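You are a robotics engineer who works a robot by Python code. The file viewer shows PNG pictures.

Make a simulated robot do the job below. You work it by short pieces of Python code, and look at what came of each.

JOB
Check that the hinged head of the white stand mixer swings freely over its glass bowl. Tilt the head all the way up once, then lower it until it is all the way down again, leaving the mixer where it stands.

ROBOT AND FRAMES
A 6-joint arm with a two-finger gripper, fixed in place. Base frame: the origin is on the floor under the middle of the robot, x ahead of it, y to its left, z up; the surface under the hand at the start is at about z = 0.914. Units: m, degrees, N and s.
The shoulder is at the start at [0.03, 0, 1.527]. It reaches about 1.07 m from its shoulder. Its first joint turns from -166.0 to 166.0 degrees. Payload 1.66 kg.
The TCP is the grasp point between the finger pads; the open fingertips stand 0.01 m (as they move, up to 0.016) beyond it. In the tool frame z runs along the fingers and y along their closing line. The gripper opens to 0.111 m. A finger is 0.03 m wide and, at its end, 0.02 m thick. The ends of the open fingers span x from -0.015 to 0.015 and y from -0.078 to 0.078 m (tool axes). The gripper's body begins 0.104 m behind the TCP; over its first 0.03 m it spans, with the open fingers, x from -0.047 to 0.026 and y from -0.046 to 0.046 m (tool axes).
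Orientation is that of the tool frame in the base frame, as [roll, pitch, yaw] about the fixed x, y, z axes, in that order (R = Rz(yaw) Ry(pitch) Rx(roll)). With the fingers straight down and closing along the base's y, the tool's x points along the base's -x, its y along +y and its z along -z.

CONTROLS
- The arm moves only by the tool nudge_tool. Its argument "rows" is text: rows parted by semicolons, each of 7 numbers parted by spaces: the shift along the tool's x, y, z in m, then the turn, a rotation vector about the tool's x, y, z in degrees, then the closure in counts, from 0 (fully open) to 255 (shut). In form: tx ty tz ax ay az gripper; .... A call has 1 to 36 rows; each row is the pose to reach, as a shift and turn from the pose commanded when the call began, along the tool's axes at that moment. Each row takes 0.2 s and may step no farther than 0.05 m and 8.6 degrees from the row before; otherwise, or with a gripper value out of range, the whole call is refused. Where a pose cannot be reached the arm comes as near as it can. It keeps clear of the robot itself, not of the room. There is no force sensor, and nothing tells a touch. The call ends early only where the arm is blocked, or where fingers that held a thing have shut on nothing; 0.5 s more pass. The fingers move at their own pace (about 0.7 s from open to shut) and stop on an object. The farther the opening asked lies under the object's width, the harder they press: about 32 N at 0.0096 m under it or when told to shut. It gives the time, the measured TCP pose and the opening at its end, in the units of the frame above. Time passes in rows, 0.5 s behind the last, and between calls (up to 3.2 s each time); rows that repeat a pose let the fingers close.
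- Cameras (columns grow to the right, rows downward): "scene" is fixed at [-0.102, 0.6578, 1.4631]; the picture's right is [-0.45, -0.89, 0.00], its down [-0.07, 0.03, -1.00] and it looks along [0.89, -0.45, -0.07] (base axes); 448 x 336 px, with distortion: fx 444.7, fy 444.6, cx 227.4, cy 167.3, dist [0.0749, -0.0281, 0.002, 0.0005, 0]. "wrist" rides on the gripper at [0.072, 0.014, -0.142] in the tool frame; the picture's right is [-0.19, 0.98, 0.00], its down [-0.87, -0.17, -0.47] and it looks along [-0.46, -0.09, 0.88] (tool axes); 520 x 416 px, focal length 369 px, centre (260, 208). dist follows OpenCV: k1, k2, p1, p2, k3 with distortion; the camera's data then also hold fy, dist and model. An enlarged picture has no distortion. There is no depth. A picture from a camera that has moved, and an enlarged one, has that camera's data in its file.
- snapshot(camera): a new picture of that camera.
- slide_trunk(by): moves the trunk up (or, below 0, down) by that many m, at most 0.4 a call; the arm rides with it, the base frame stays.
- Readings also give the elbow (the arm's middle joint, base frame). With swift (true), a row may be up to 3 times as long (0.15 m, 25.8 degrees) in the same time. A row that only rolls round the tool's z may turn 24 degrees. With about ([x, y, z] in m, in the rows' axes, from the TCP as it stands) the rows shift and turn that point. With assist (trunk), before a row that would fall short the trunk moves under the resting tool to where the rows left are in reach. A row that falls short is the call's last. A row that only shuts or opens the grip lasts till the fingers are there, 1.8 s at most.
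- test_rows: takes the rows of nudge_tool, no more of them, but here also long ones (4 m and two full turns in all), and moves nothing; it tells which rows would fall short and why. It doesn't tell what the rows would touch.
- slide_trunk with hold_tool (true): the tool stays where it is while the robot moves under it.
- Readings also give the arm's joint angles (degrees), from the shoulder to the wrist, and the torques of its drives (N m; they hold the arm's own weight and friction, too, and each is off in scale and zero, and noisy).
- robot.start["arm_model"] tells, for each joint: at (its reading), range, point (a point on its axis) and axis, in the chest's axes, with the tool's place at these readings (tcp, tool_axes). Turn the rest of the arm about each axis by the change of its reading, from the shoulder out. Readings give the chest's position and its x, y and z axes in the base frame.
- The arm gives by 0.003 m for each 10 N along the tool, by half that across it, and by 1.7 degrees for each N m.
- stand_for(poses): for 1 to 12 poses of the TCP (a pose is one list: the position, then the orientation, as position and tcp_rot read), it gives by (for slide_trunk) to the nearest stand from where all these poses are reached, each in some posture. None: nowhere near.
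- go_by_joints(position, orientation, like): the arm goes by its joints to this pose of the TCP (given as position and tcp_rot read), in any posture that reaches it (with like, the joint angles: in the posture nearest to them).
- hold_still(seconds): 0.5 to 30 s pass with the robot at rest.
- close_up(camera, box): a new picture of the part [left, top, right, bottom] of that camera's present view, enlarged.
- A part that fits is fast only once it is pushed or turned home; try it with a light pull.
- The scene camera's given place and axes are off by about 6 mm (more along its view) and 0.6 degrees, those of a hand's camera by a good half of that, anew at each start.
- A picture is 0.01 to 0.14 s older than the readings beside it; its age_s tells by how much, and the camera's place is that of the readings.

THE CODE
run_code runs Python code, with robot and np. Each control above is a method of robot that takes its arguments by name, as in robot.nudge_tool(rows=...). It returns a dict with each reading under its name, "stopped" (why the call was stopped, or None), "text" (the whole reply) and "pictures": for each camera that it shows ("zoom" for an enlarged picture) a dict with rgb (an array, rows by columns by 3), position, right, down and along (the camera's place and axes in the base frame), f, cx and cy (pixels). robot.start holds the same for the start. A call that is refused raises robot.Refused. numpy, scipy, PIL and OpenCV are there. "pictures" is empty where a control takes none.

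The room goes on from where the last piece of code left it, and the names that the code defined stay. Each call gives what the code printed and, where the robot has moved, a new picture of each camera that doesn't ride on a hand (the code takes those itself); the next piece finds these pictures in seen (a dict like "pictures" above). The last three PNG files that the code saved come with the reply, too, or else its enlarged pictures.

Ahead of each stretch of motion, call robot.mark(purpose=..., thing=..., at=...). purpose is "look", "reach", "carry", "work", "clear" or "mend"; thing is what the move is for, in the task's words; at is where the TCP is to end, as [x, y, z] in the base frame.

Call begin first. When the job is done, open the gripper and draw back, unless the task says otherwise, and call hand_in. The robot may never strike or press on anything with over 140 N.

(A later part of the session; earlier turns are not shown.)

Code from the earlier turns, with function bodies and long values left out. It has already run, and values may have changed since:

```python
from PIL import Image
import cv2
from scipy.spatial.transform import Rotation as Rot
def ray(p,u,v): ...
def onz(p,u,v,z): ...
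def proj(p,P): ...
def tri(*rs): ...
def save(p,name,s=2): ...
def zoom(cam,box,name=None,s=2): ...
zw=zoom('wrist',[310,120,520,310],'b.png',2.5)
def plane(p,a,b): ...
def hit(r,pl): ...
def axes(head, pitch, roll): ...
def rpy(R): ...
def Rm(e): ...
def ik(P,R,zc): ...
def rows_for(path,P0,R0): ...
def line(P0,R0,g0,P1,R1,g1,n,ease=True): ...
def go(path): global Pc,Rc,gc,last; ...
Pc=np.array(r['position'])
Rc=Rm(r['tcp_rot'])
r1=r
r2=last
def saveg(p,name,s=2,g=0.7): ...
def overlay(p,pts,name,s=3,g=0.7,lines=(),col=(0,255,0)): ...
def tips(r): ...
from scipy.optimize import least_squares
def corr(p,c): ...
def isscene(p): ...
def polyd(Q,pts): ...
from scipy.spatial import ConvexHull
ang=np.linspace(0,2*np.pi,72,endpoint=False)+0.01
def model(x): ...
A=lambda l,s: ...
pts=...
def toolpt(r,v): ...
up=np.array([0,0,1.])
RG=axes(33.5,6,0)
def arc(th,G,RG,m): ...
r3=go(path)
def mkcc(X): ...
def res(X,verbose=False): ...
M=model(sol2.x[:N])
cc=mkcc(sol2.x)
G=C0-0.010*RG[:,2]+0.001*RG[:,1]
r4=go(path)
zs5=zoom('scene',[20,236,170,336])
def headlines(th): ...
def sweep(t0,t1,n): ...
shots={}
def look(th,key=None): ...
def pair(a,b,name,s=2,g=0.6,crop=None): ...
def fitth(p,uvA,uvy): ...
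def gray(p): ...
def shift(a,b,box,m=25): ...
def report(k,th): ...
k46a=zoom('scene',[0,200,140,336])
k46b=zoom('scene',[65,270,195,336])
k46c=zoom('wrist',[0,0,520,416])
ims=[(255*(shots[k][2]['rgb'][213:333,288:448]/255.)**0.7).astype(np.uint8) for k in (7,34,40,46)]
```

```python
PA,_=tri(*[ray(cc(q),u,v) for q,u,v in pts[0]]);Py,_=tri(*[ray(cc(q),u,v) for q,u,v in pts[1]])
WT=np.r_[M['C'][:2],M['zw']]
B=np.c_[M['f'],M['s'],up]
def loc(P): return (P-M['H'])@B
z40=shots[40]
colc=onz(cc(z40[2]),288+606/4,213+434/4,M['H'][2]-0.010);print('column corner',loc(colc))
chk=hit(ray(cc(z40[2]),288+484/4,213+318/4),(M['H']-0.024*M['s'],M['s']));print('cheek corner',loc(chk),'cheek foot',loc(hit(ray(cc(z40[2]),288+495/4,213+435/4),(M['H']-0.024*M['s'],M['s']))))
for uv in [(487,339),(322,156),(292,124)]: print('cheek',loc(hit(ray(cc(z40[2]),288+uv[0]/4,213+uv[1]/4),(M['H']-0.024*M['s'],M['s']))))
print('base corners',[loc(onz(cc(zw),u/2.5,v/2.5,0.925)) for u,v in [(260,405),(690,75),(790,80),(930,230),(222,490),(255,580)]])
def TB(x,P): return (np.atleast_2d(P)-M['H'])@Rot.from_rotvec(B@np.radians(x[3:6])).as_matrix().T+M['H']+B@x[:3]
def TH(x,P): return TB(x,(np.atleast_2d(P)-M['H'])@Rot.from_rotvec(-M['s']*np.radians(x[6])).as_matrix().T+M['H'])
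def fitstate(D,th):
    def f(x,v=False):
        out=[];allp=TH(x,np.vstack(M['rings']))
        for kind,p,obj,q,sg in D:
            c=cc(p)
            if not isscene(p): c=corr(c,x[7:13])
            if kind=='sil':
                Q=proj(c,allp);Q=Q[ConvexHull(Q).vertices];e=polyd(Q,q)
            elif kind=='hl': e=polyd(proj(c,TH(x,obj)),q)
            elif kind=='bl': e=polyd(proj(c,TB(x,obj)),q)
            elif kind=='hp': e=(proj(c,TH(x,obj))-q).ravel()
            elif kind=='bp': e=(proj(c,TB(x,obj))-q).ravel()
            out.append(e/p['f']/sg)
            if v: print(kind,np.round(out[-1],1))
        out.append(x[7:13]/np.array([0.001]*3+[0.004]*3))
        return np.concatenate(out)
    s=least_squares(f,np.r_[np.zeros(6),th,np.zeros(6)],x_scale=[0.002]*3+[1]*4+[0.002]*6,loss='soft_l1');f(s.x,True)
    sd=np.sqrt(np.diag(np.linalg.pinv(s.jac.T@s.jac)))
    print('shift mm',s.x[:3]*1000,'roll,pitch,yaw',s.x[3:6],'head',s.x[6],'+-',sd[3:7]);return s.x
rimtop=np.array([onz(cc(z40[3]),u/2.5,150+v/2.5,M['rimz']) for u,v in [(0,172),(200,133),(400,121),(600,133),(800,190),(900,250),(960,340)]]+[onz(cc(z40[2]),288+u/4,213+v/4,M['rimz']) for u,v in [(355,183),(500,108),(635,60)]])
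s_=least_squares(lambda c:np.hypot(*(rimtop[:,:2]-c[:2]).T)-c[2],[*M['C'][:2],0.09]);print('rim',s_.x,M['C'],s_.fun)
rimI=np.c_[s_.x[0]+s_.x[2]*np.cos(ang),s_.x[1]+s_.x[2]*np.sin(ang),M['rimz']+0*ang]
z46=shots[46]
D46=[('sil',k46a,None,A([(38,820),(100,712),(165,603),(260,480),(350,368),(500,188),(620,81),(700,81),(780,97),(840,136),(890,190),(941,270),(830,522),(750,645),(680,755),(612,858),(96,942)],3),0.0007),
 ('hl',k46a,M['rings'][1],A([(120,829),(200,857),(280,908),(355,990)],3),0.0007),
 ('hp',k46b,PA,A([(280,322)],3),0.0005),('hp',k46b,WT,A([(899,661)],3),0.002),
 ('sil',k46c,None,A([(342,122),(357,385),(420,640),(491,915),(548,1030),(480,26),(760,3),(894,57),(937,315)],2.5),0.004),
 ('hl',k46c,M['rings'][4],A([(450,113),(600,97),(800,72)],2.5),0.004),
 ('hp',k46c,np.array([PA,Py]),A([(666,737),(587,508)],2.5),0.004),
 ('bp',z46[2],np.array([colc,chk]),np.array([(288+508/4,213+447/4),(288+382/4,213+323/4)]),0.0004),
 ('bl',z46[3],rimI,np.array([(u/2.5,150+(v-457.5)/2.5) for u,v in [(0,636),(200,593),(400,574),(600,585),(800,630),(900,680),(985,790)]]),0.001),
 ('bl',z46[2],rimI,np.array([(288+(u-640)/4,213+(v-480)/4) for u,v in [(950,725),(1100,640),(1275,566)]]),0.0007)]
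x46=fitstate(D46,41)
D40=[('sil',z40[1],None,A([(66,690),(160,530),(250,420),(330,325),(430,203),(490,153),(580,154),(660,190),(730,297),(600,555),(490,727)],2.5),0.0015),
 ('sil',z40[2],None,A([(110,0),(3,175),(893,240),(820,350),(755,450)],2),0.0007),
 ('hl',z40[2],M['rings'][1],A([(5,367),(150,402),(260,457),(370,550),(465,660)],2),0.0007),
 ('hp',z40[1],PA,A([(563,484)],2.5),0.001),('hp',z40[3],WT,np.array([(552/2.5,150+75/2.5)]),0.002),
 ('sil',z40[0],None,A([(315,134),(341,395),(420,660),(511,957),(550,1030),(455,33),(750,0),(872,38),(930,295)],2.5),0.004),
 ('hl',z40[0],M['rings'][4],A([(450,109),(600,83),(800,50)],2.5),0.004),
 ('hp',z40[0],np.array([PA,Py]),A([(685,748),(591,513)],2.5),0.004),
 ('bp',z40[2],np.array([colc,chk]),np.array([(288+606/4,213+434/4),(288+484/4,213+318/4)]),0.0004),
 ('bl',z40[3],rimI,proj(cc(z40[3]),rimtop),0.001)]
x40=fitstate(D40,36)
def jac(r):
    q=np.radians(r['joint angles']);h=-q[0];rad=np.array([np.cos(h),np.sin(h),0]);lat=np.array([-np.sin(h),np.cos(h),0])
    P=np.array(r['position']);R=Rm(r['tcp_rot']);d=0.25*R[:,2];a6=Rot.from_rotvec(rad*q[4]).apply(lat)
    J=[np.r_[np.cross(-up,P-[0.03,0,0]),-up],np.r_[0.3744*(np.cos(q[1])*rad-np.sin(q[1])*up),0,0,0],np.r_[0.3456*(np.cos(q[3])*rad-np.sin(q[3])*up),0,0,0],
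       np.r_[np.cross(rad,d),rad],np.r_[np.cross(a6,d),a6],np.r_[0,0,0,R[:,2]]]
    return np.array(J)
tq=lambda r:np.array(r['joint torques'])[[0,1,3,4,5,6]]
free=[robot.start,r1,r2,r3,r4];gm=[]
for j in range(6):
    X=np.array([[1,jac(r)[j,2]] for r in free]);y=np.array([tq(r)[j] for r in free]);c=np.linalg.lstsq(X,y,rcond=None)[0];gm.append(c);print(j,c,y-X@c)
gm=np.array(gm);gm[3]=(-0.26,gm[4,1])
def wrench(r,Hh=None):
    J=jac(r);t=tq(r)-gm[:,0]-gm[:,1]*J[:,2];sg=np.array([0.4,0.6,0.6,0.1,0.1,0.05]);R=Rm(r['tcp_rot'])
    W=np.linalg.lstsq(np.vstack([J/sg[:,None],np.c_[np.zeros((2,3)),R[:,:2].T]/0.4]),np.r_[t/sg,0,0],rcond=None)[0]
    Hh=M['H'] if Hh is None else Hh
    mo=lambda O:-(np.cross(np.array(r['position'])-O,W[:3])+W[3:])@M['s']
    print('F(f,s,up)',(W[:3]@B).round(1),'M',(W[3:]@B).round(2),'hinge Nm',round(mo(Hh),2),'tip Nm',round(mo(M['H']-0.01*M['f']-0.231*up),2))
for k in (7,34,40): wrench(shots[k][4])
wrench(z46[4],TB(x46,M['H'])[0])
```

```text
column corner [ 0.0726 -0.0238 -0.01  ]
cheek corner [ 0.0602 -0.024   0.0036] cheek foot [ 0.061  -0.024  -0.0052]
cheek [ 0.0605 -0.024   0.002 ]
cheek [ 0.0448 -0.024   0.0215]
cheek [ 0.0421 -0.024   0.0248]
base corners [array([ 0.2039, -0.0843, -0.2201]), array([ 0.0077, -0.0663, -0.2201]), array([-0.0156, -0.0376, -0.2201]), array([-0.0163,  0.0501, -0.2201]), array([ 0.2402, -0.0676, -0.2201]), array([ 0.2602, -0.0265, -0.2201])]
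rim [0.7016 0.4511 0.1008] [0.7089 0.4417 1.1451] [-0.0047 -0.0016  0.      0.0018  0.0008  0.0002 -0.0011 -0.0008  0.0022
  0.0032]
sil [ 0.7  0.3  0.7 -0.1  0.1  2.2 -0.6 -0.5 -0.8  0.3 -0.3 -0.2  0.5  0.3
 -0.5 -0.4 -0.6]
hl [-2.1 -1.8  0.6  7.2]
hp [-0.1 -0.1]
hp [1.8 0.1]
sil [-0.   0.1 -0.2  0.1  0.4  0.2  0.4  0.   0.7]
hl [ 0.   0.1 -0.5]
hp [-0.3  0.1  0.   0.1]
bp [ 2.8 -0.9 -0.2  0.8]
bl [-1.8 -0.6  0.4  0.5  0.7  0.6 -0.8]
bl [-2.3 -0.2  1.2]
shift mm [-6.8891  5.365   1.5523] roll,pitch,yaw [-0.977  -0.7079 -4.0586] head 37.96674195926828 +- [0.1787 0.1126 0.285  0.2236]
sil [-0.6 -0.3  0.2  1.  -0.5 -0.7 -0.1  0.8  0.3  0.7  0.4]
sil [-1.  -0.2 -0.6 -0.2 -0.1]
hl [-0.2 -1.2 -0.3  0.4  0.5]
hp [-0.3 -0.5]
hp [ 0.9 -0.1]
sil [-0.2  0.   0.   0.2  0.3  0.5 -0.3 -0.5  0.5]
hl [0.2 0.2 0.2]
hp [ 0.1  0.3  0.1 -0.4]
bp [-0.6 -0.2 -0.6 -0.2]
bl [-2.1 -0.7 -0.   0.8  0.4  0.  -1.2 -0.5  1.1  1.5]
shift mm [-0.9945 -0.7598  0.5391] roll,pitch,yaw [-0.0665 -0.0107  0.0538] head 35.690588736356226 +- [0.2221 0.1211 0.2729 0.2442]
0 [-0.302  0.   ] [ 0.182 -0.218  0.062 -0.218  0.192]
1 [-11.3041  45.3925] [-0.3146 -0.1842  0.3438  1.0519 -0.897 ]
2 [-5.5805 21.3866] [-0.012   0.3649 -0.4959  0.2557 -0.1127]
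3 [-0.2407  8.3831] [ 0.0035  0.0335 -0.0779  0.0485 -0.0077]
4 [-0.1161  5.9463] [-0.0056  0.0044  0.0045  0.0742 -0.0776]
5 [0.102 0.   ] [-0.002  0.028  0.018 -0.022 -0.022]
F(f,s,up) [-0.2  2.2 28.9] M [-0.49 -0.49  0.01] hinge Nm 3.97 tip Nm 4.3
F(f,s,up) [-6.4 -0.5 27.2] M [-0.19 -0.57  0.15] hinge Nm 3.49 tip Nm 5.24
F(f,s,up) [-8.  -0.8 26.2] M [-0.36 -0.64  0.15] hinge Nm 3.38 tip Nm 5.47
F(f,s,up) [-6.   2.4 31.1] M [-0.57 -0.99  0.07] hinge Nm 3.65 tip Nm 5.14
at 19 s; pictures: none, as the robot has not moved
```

```python
def headpose(x):
    Rb=Rot.from_rotvec(B@np.radians(x[3:6])).as_matrix()
    return M['H']+B@x[:3],Rb@Rot.from_rotvec(-M['s']*np.radians(x[6])).as_matrix()
xt=x40.copy();xt[6]=x46[6]
Ha,Ra=headpose(x46);Hb,Rb=headpose(xt);Q=Rb@Ra.T
Pn=Hb+Q@(Pc-Ha);Rn=Q@Rc
rad=Pn-M['H'];rad-=M['s']*(rad@M['s']);rad/=np.linalg.norm(rad);tan=np.cross(-M['s'],rad)
Pn=Pn-0.003*tan
print(loc(Pc),loc(Pn),tan@B,rpy(Rn),ik(Pn,Rn,1.2777))
path=[(Pc,Rc,75)]+line(Pc,Rc,75,Pn,Rn,75,4)
print(robot.test_rows(rows=rows_for(path,Pc,Rc))['text'])
robot.mark(purpose='mend',thing='stand mixer',at=[float(v) for v in Pn])
go(path);look(38.3,'m');wrench(last)
def basechk(k):
    w,z,z2,z3,r=shots[k]
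    print('column',shift(shots[34][2],z2,(414,298,446,330),30),'bowl',shift(shots[40][3],z3,(330,215,405,290),25))
basechk('m')
```

```text
[ 0.0549 -0.01    0.1214] [ 0.0659 -0.0135  0.118 ] [-0.8837  0.      0.4681] [-91.2678 -45.1467 -54.7515] [-44.2319  42.8162   0.     145.6665 -84.8042   9.9222 -50.2722]
every row is in reach
t: 20.8
position: [0.6321, 0.5246, 1.2572]
tcp_rot: [-91.7, -42.9, -55.0]
opening: 0.0911
joint angles: [-44.3, 43.2, 0.0, 146.1, -83.9, 10.3, -48.9]
joint torques: [-5.96, -29.15, 0.5, -15.92, -2.71, -2.61, -1.26]
elbow: [0.214, 0.1811, 1.5502]
joints allow a turn about the tool's z of: [220.0, -120.0]
trunk travel left (down, up): [-0.275, 0.315]
chest position: [0.0022, 0.0012, 1.2768]
chest axes: [[1.0, 0.0, -0.0018], [0.0, 1.0, -0.0004], [0.0018, 0.0004, 1.0]]
stopped None err mm [ 2.0786  0.3275 -5.8498]
F(f,s,up) [-7.3  1.9 25.1] M [-0.51 -1.3  -0.07] hinge Nm 3.8 tip Nm 5.73
column [-7.82  0.67  0.99] bowl [-3.08 -4.1   0.97]
at 21 s; pictures: scene, a.png, b.png, c.png
```

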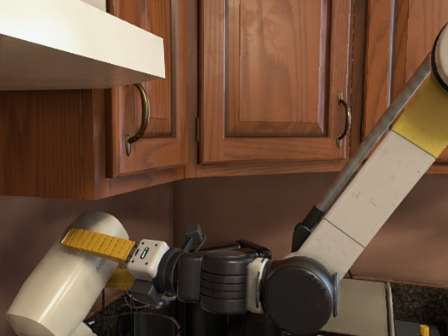

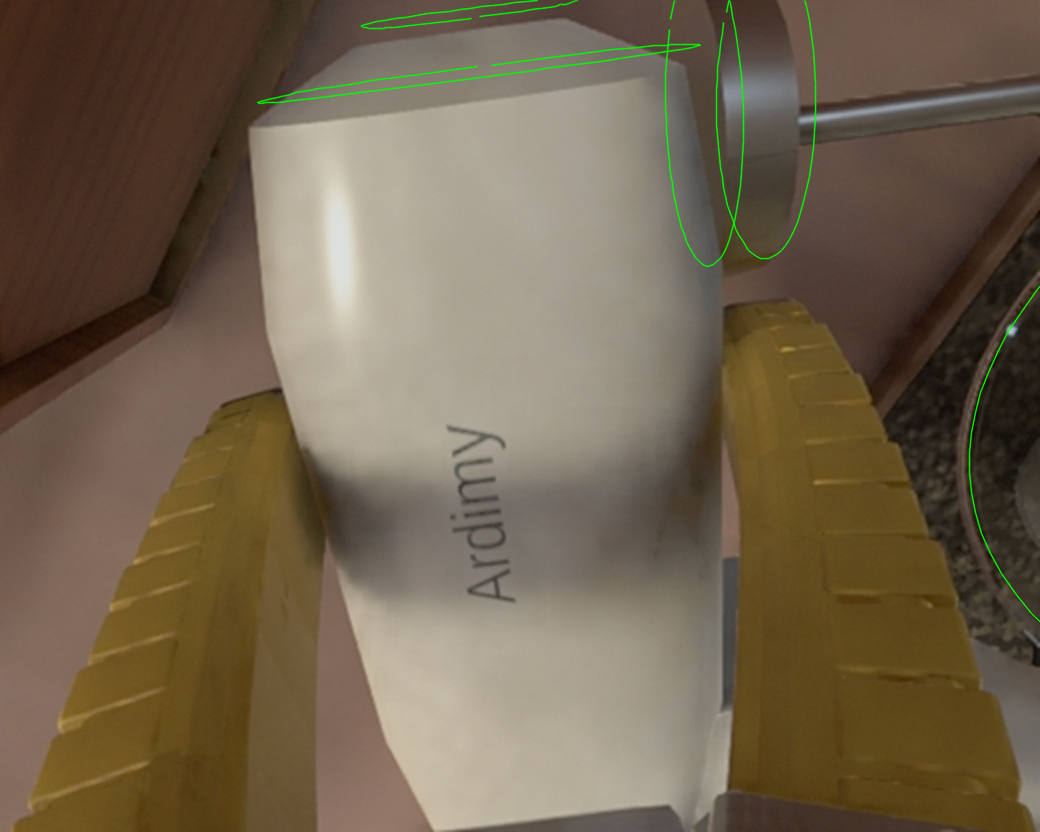

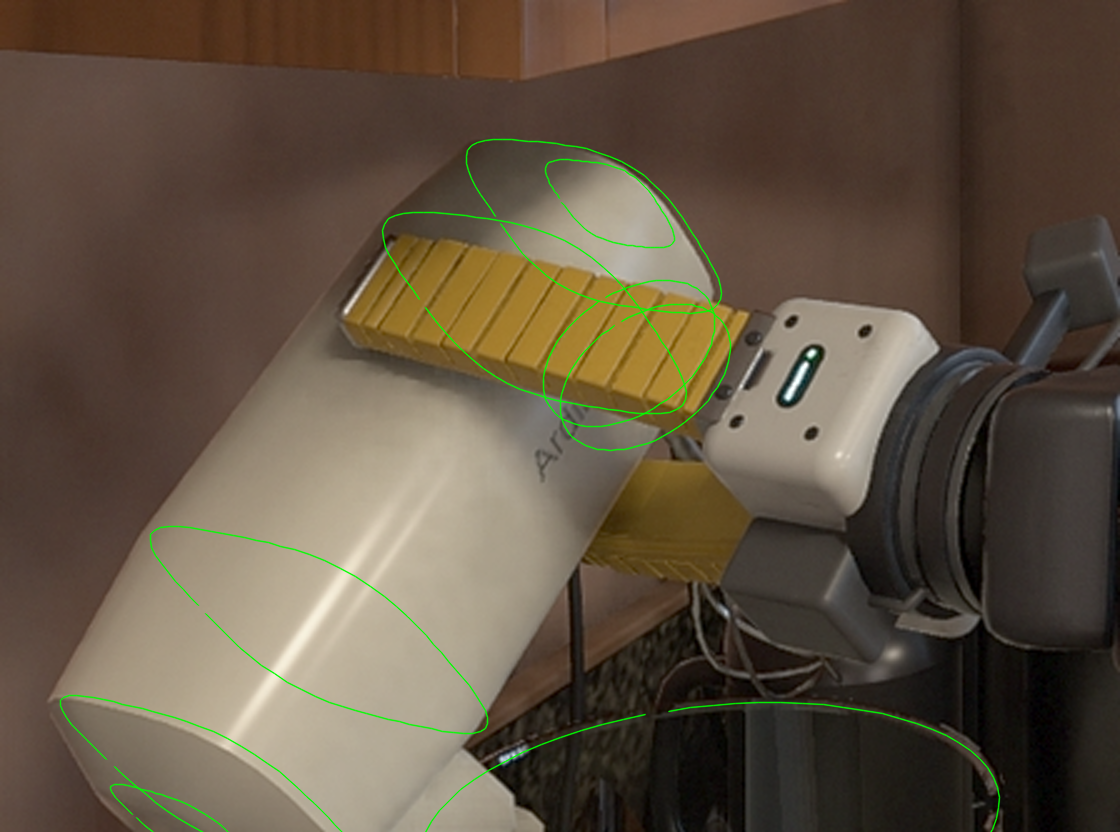

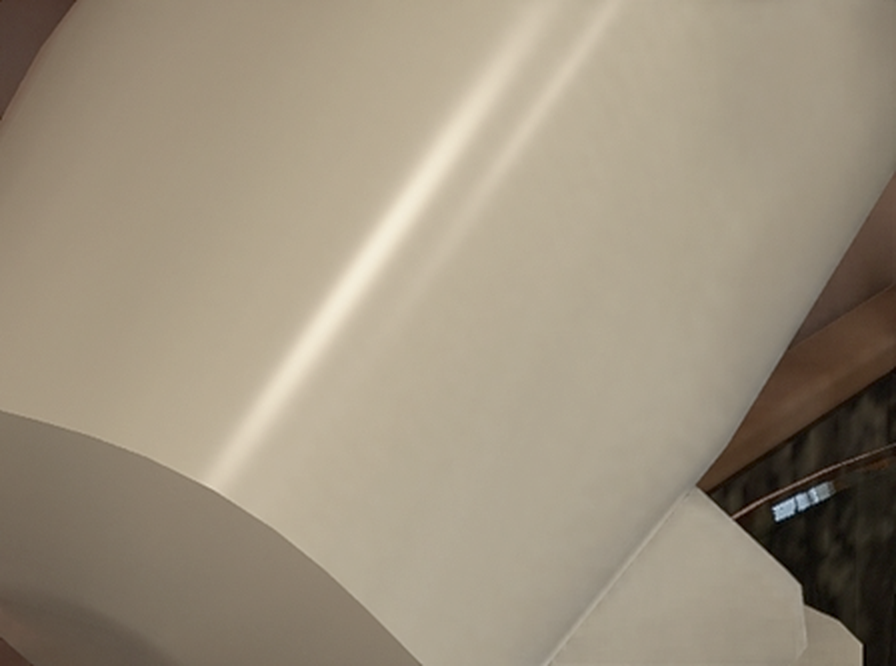

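```python
kma=zoom('scene',[0,200,140,336]);saveg(kma,'a.png',3)
kmb=zoom('scene',[65,270,195,336]);saveg(kmb,'b.png',3,0.55)
def quad(keys,name):
    ims=[(255*(shots[k][2]['rgb'][213:333,288:448]/255.)**0.7).astype(np.uint8) for k in keys]
    Image.fromarray(cv2.resize(np.vstack([np.hstack(ims[:2]),np.hstack(ims[2:])]),None,fx=4,fy=4,interpolation=cv2.INTER_CUBIC)).save(name)
quad(('m',34,40,46),'c.png')
```

```text
at 21 s; pictures: a.png, b.png, c.png
```

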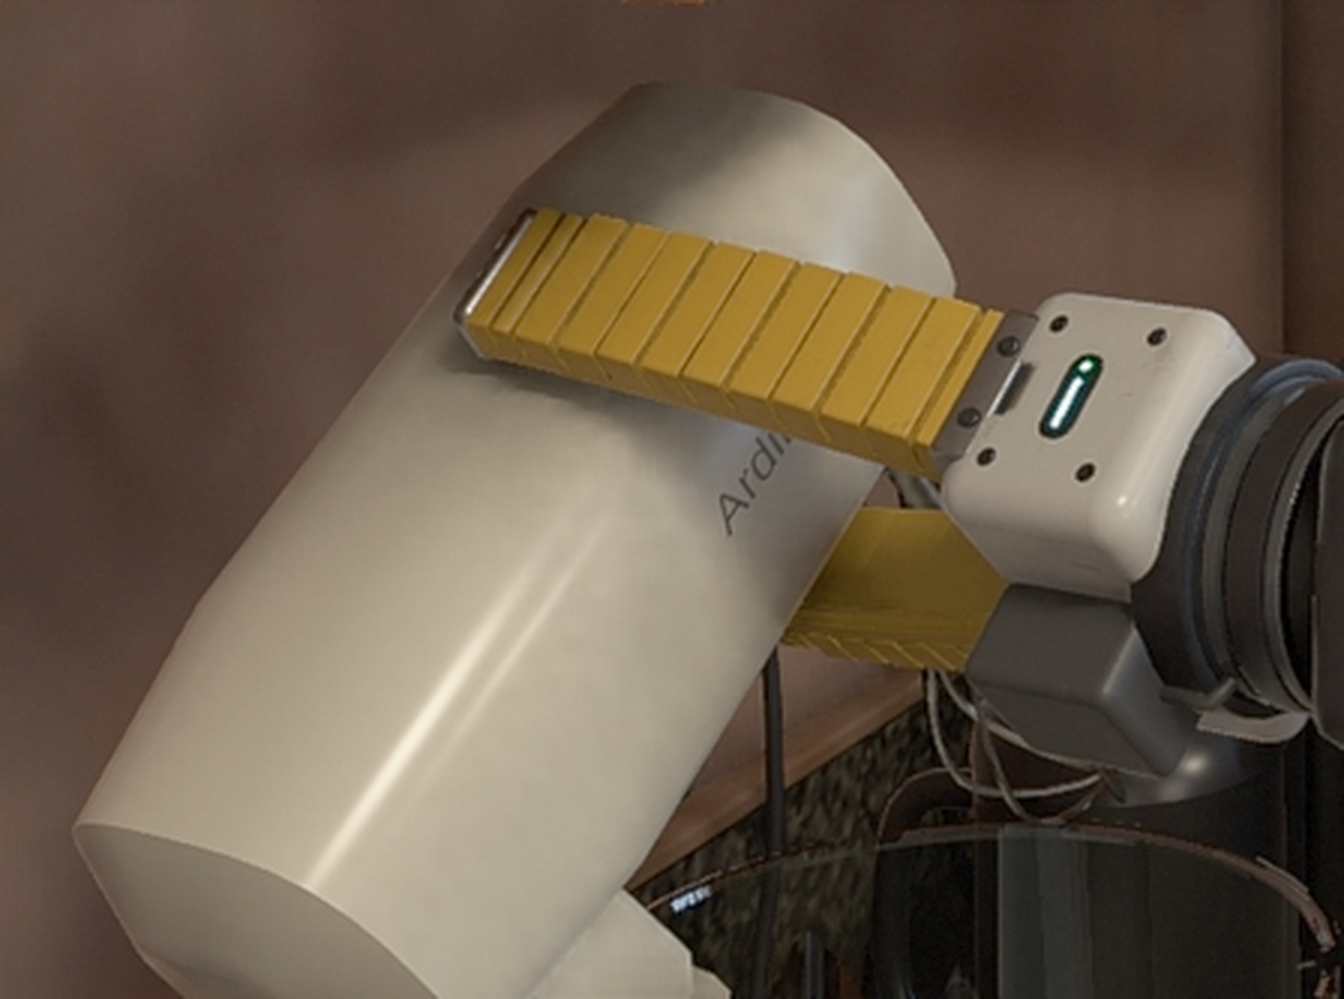

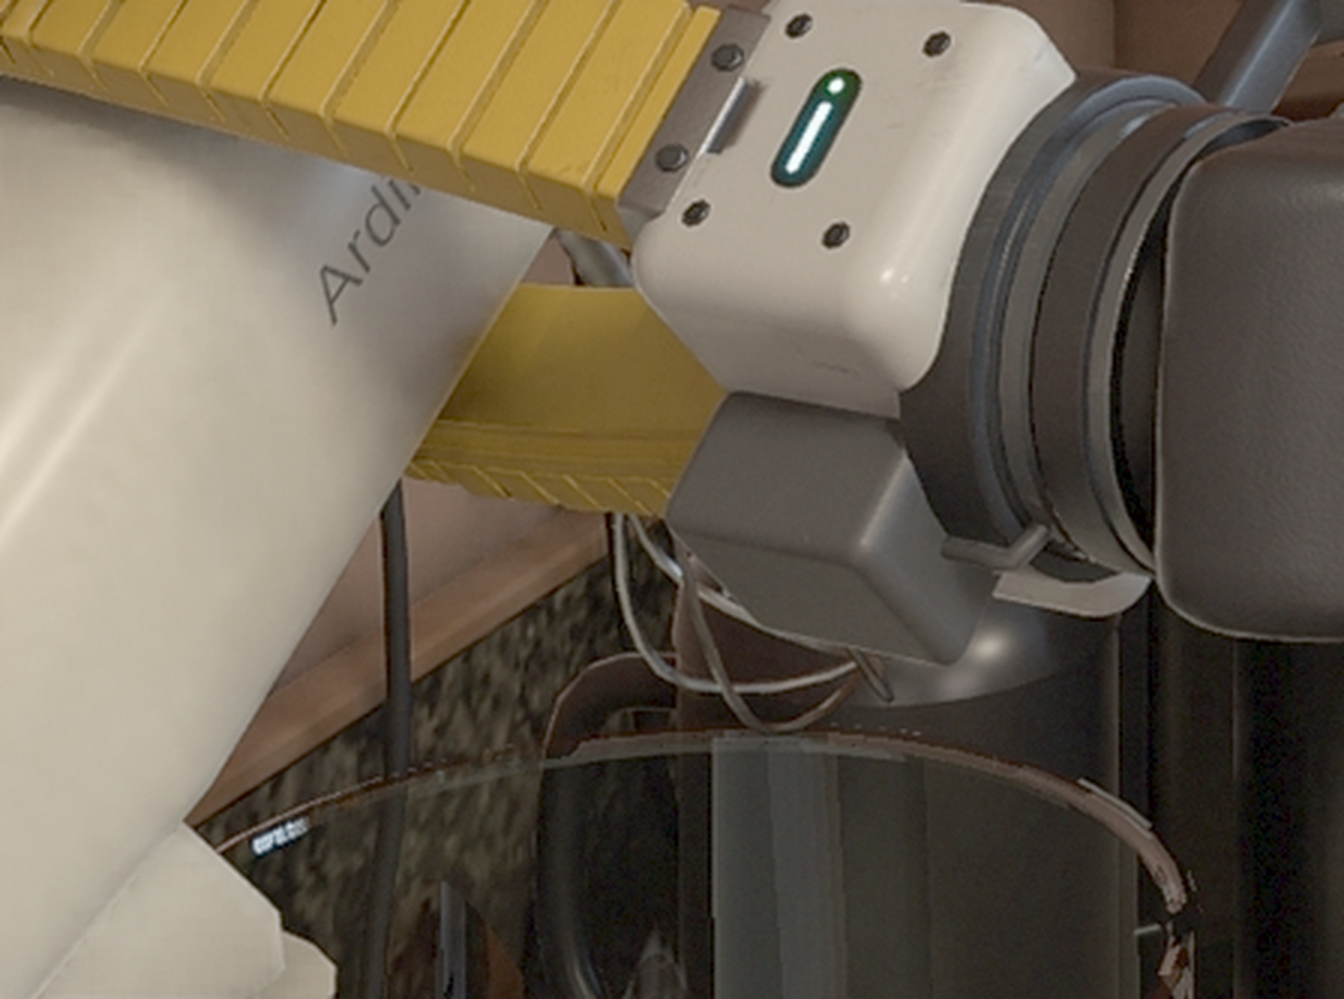

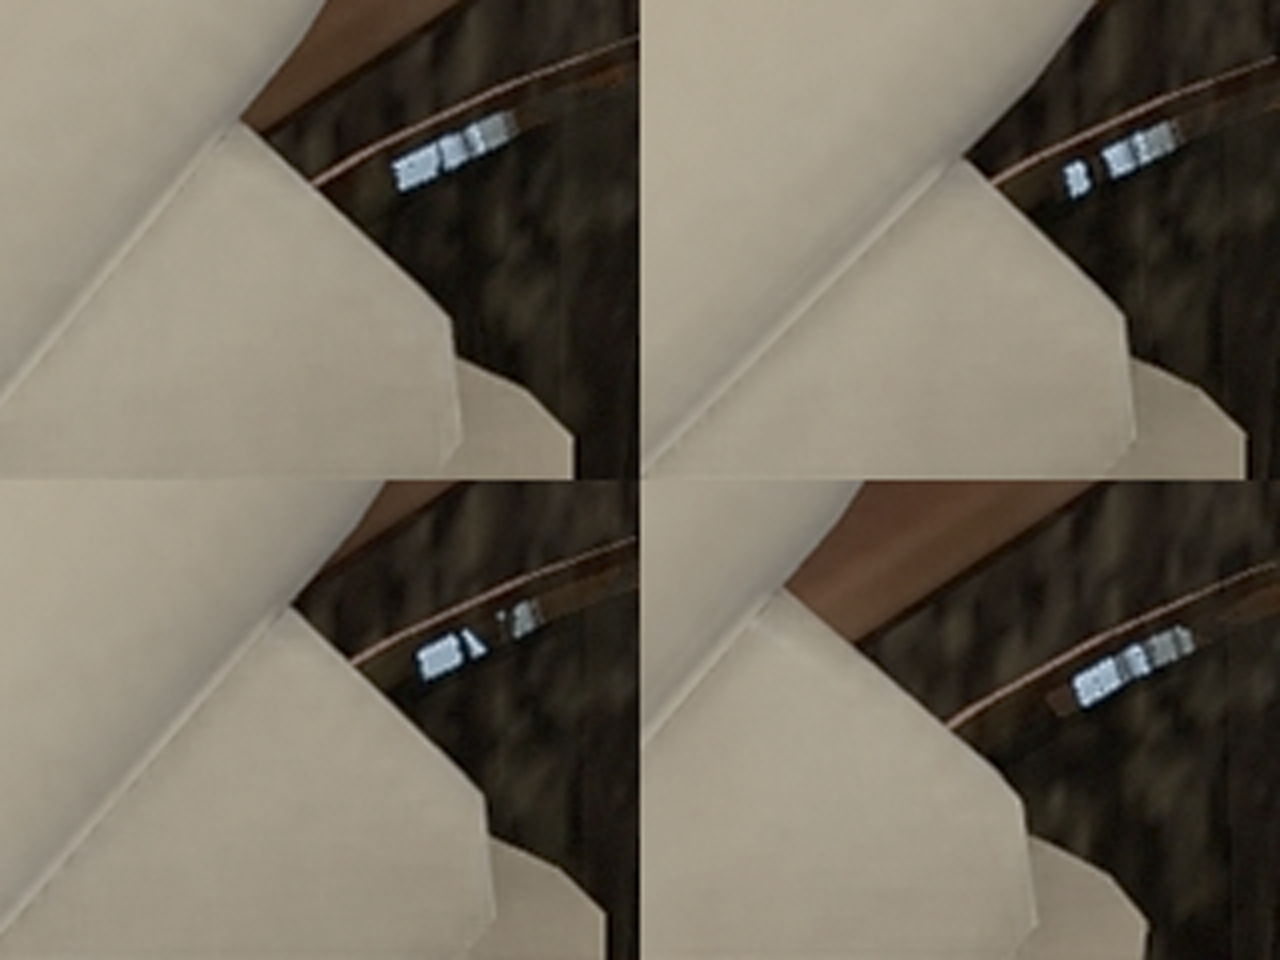

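```python
Pn=Pc+0.0035*M['f']+0.0007*up;Rn=Rot.from_rotvec(-M['s']*np.radians(4)).as_matrix()@Rc
robot.mark(purpose='work',thing='head of the stand mixer',at=[float(v) for v in Pn])
go(line(Pc,Rc,75,Pn,Rn,75,3));look(38,'t');wrench(last);basechk('t')
kta=zoom('scene',[0,200,140,336]);saveg(kta,'a.png',3)
ktb=zoom('scene',[65,270,195,336]);saveg(ktb,'b.png',3,0.55)
quad(('m','t',40,46),'c.png')
```

```text
t: 21.6
position: [0.636, 0.5223, 1.2582]
tcp_rot: [-91.1, -45.2, -55.1]
opening: 0.0917
joint angles: [-43.9, 43.3, 0.0, 146.2, -86.2, 9.7, -49.1]
joint torques: [-3.56, -30.32, 0.45, -15.93, -3.62, -1.75, -1.98]
elbow: [0.2125, 0.1761, 1.5523]
joints allow a turn about the tool's z of: [220.0, -120.0]
trunk travel left (down, up): [-0.275, 0.315]
chest position: [0.0024, 0.0015, 1.2768]
chest axes: [[1.0, 0.0, -0.0019], [0.0, 1.0, -0.0007], [0.0019, 0.0007, 1.0]]
stopped None err mm [ 3.8782  0.8272 -5.5498]
F(f,s,up) [-4.1  0.9 28.9] M [-0.35 -2.04  0.08] hinge Nm 4.56 tip Nm 5.79
column [-6.96 -1.14  1.  ] bowl [-7.91 -5.21  0.95]
at 22 s; pictures: scene, a.png, b.png, c.png
```

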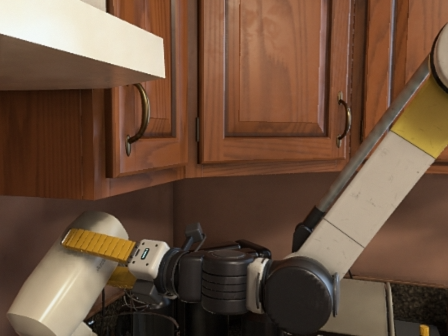

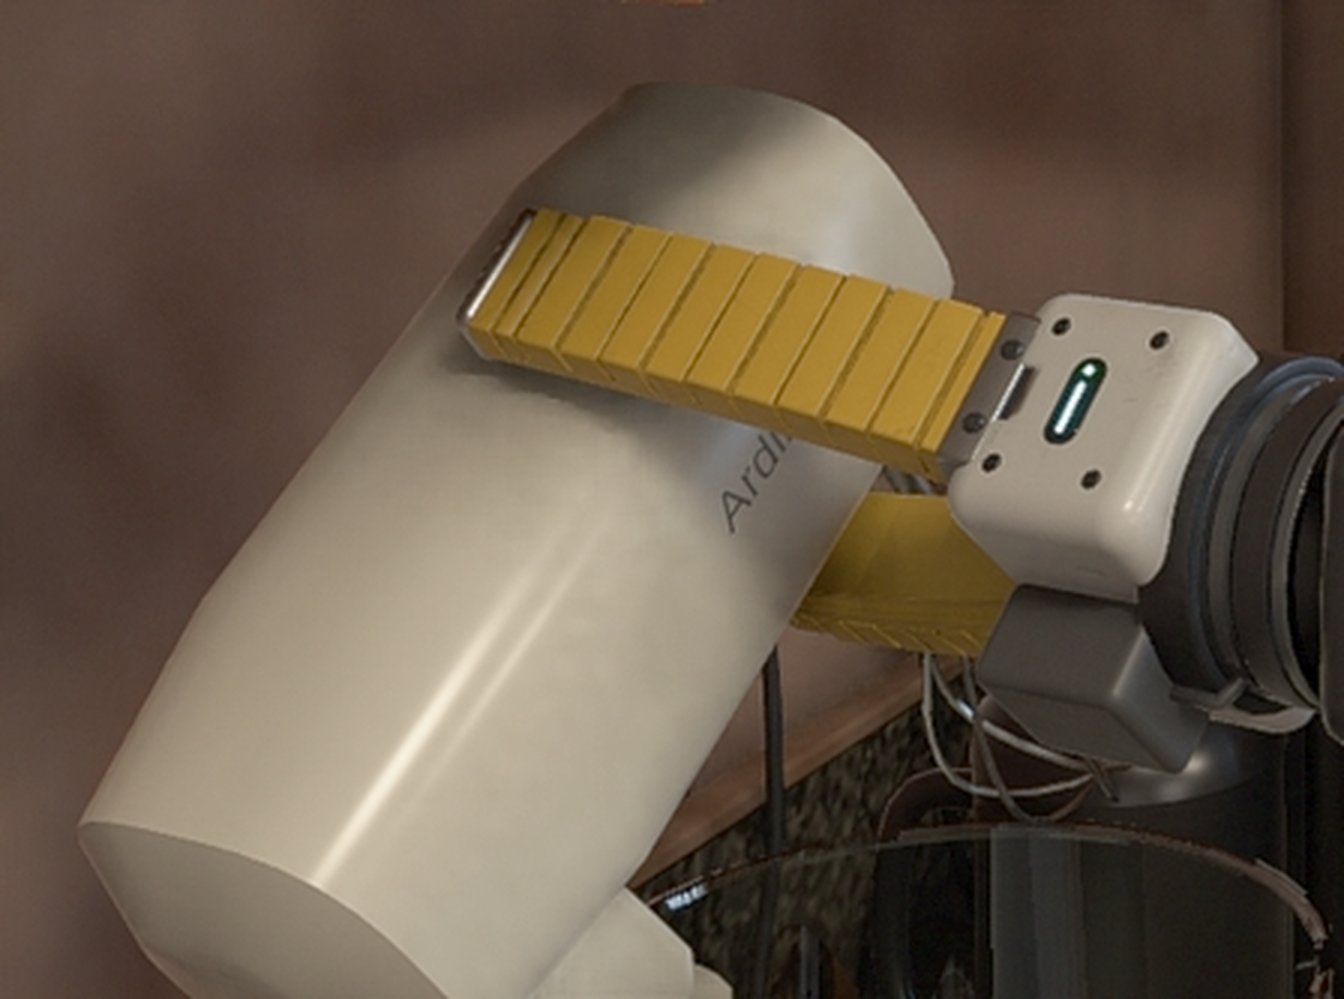

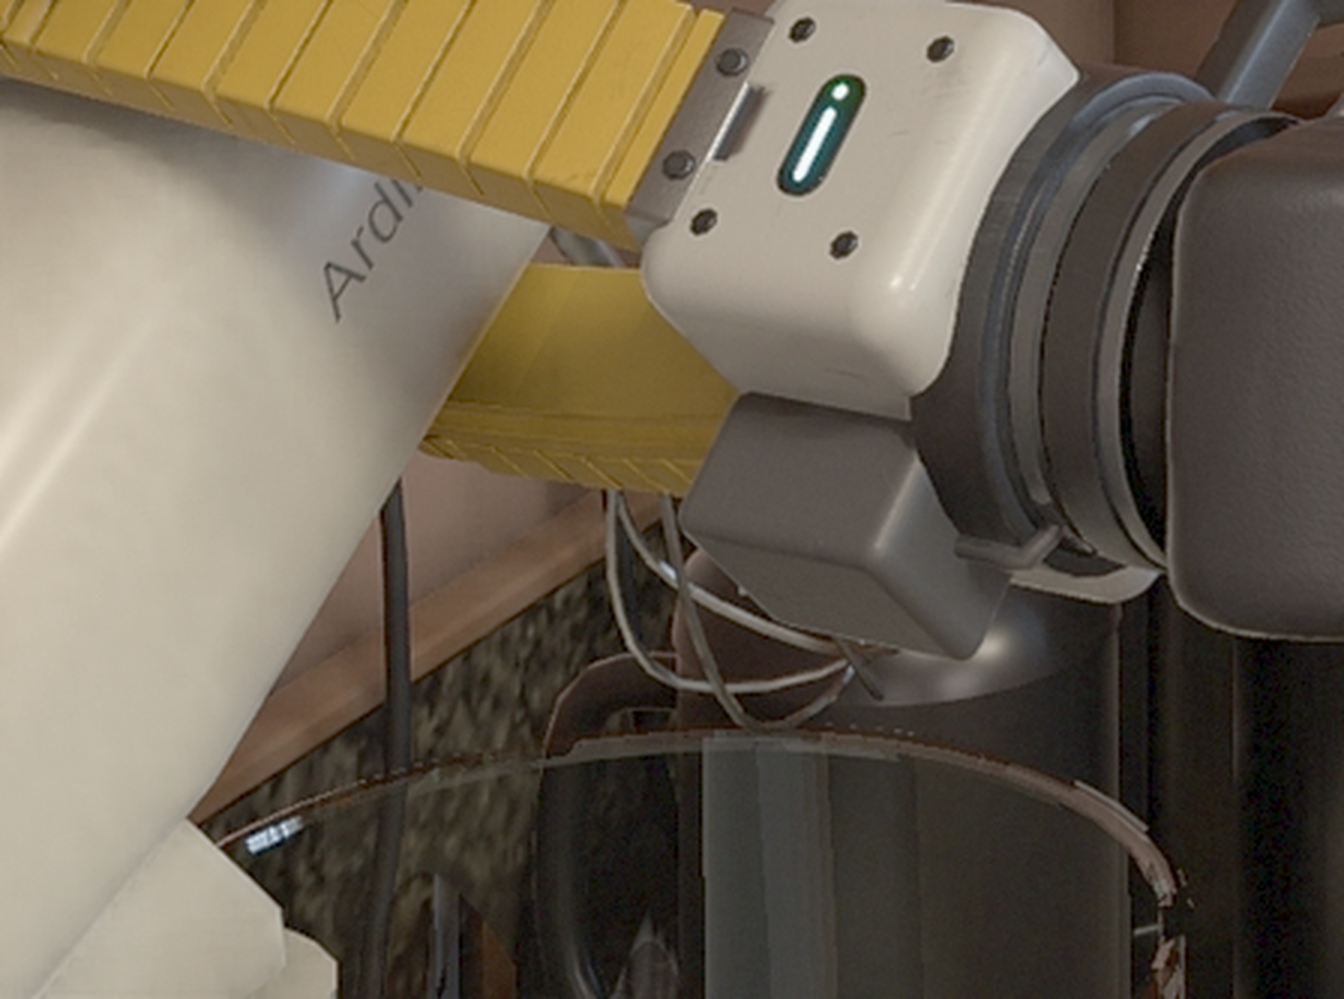

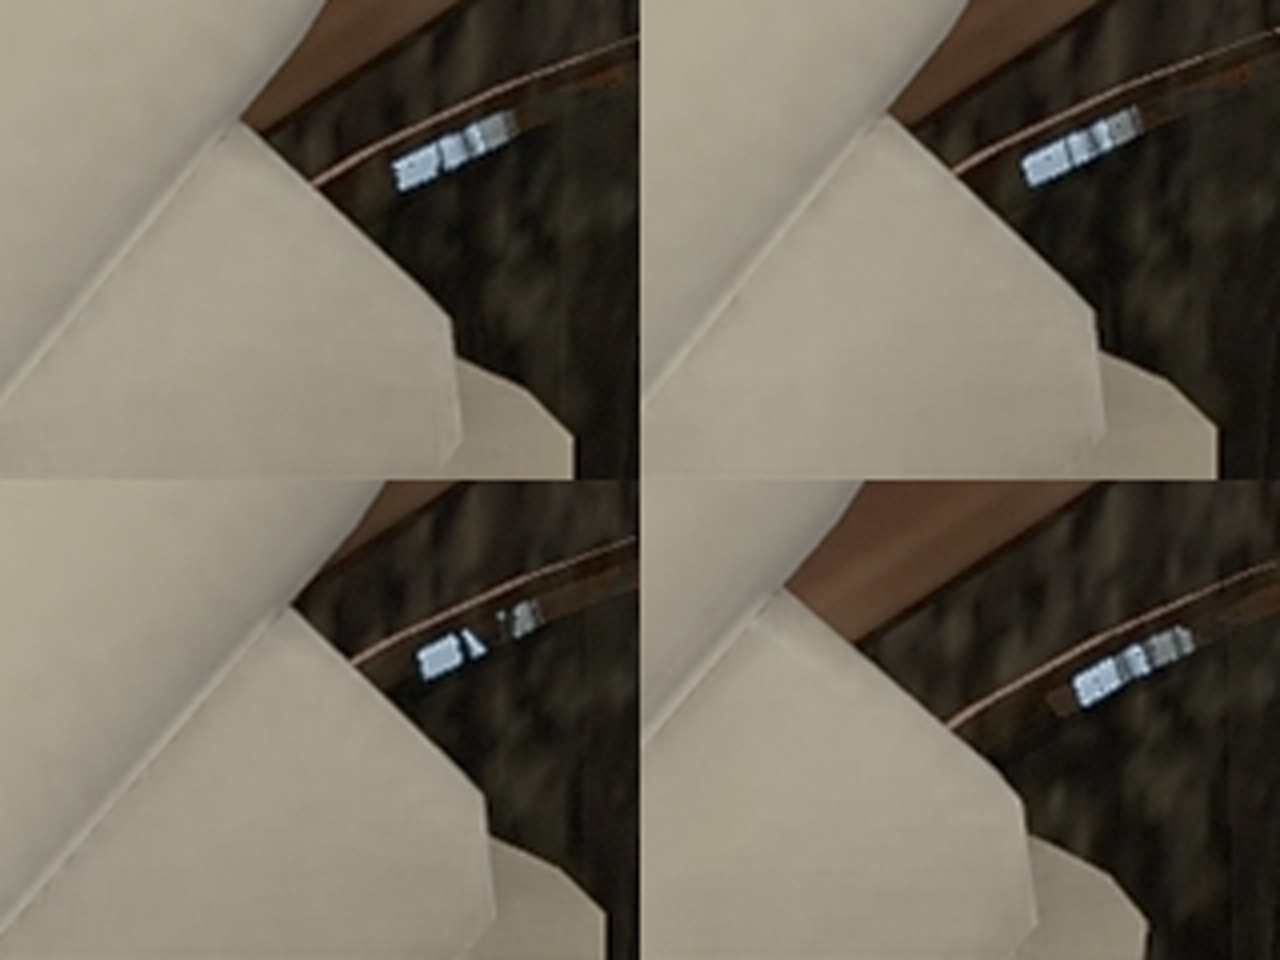

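```python
P40,R40=arc(40,G,RG,M)
dP=R40.T@(Pc-P40);dR=Rot.from_matrix(R40.T@Rc).as_rotvec();print(dP,np.degrees(dR))
ths=[39.2,38,36.2,33.8,30.8,27.5,24,20.5,17,13.5,10,7,4.2,1.8,-0.2,-1.8,-2.9,-3.5]
wr=[0.7,0.3,0.08]+[0]*15;wy=[1,0.95,0.8,0.55,0.3,0.1]+[0]*12;gs=[75,62,48]+[40]*15
path=[]
for t,a,b,g in zip(ths,wr,wy,gs):
    P,R=arc(t,G,RG,M);w=np.array([b,b,a])
    path.append((P+R@(dP*np.array([a,a,b])),R@Rot.from_rotvec(dR*w).as_matrix(),g))
tt=robot.test_rows(rows=rows_for(path,Pc,Rc))['text'];print(tt)
assert 'every row' in tt
robot.mark(purpose='work',thing='head of the stand mixer',at=[float(v) for v in path[-1][0]])
go(path);look(0,'d');wrench(last);basechk('d')
zsd=zoom('scene',[20,236,170,336])
pair(shots[0][2],shots['d'][2],'c.png',3,crop=(0,220,448,333))
overlay(cc(zsd),[],'b.png',2.5,lines=headlines(0))
print('text shift',shift(zs5,zsd,(298,168,350,210),15),'column',shift(shots[0][2],shots['d'][2],(420,308,446,332),20),'bracket',shift(shots[0][2],shots['d'][2],(55,260,130,330),20))
```

```text
[ 0.0042 -0.0011 -0.0034] [ 3.9301 -1.5465 -9.2922]
every row is in reach
t: 25.4
position: [0.6697, 0.4766, 1.185]
tcp_rot: [-95.6, 3.3, -56.5]
opening: 0.0952
joint angles: [-38.0, 50.7, 0.0, 152.3, -36.3, 7.0, -50.1]
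joint torques: [-0.15, -22.92, 0.41, -8.25, -0.13, 0.42, 0.15]
elbow: [0.2558, 0.1792, 1.5165]
joints allow a turn about the tool's z of: [230.0, -120.0]
trunk travel left (down, up): [-0.275, 0.315]
chest position: [-0.0001, -0.0002, 1.2778]
chest axes: [[1.0, 0.0, 0.0008], [0.0, 1.0, 0.0004], [-0.0008, -0.0004, 1.0]]
stopped None err mm [-0.3526 -0.1441  2.7955]
F(f,s,up) [ 0.1 -0.2 -6.8] M [-0.32  0.07 -0.1 ] hinge Nm -0.95 tip Nm -1.04
column [-0.94  1.48  0.95] bowl [25.   -1.33  0.51]
text shift [-1.81 -0.59  0.98] column [-2.1  -0.27  0.99] bracket [-2.5   0.01  1.  ]
at 25 s; pictures: scene, a.png, c.png, b.png
```

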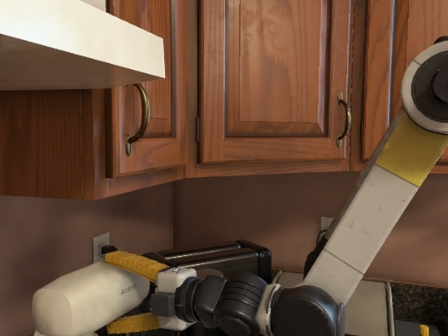

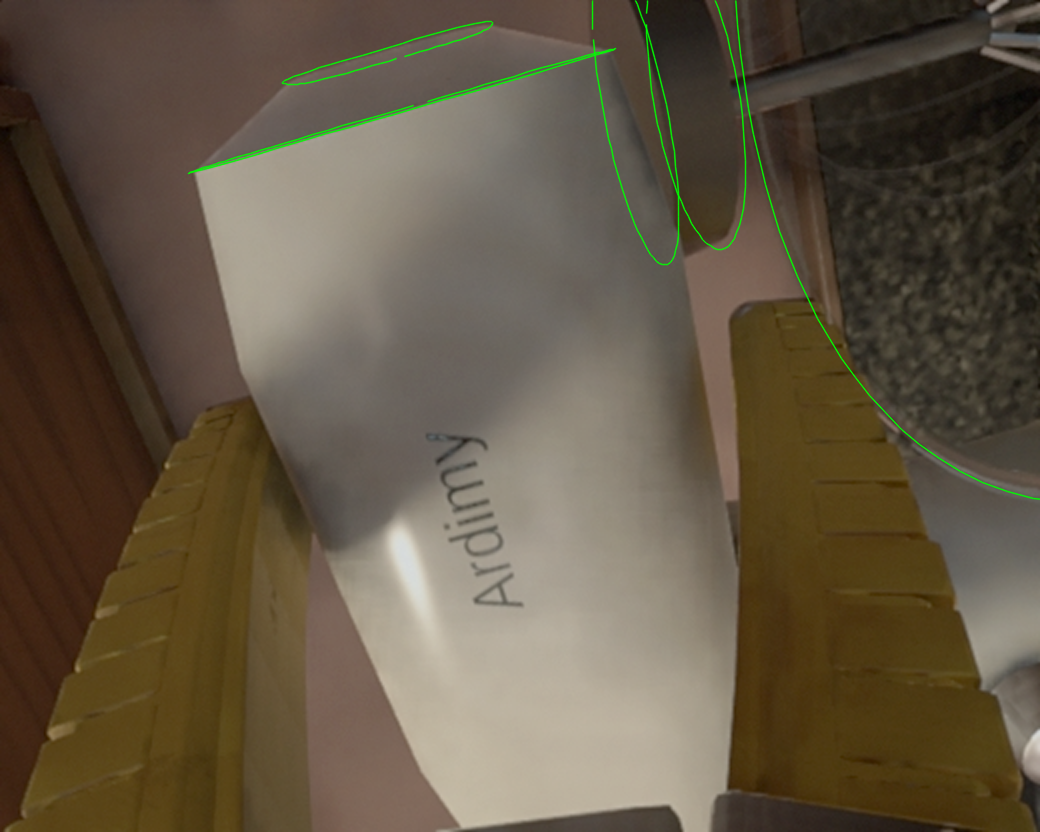

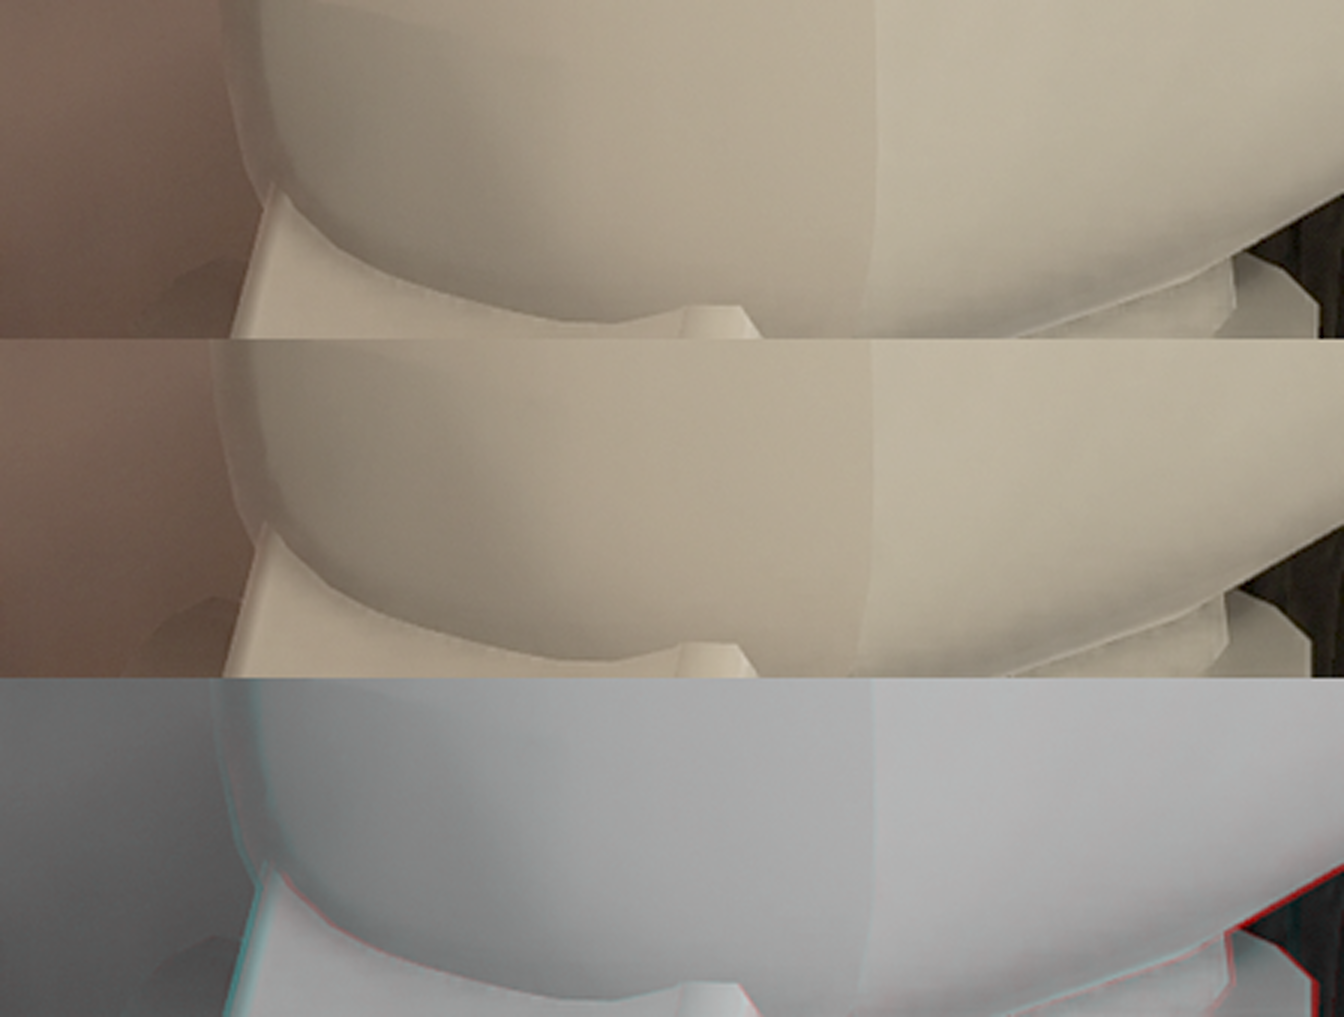

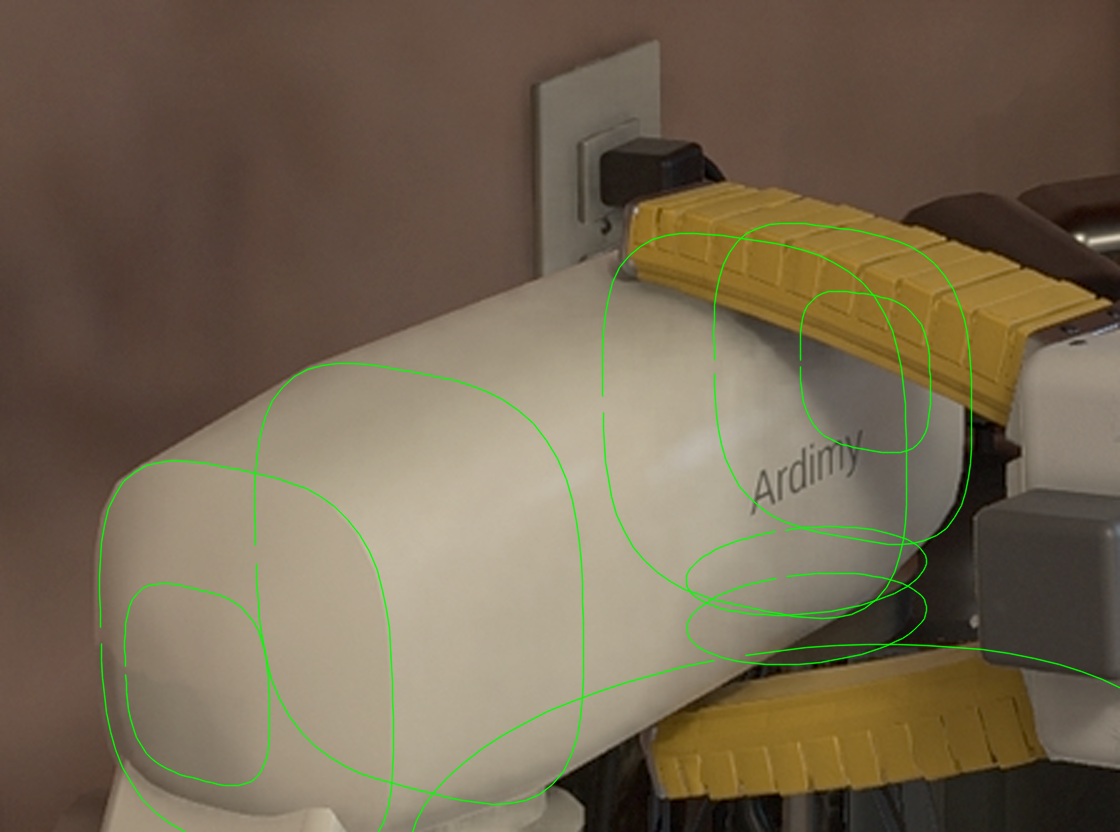

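```python
path=[(*arc(t,G,RG,M),40) for t in (-4.5,-5.2)]
robot.mark(purpose='work',thing='head of the stand mixer',at=[float(v) for v in path[-1][0]])
go(path);look(0,'e');wrench(last)
zse=zoom('scene',[20,236,170,336])
print('text shift',shift(zs5,zse,(298,168,350,210),15),'column',shift(shots[0][2],shots['e'][2],(420,308,446,332),20))
```

```text
t: 26.5
position: [0.6683, 0.4785, 1.1842]
tcp_rot: [-95.5, 4.5, -55.8]
opening: 0.0964
joint angles: [-37.8, 50.9, 0.0, 152.4, -30.3, 6.5, -55.0]
joint torques: [3.72, -20.56, 0.53, -6.17, -0.26, 2.55, 0.89]
elbow: [0.2581, 0.1766, 1.5121]
joints allow a turn about the tool's z of: [230.0, -120.0]
trunk travel left (down, up): [-0.275, 0.315]
chest position: [-0.0017, -0.0004, 1.2786]
chest axes: [[1.0, 0.0, 0.0014], [0.0, 1.0, 0.0004], [-0.0014, -0.0004, 1.0]]
stopped None err mm [-2.3795  2.5915  5.8065]
F(f,s,up) [  4.5  -1.5 -14.2] M [ 0.14  0.57 -0.81] hinge Nm -2.52 tip Nm -3.69
text shift [-1.8  -0.59  0.98] column [-2.09 -0.29  0.99]
at 26 s; pictures: scene, a.png, b.png, c.png
```

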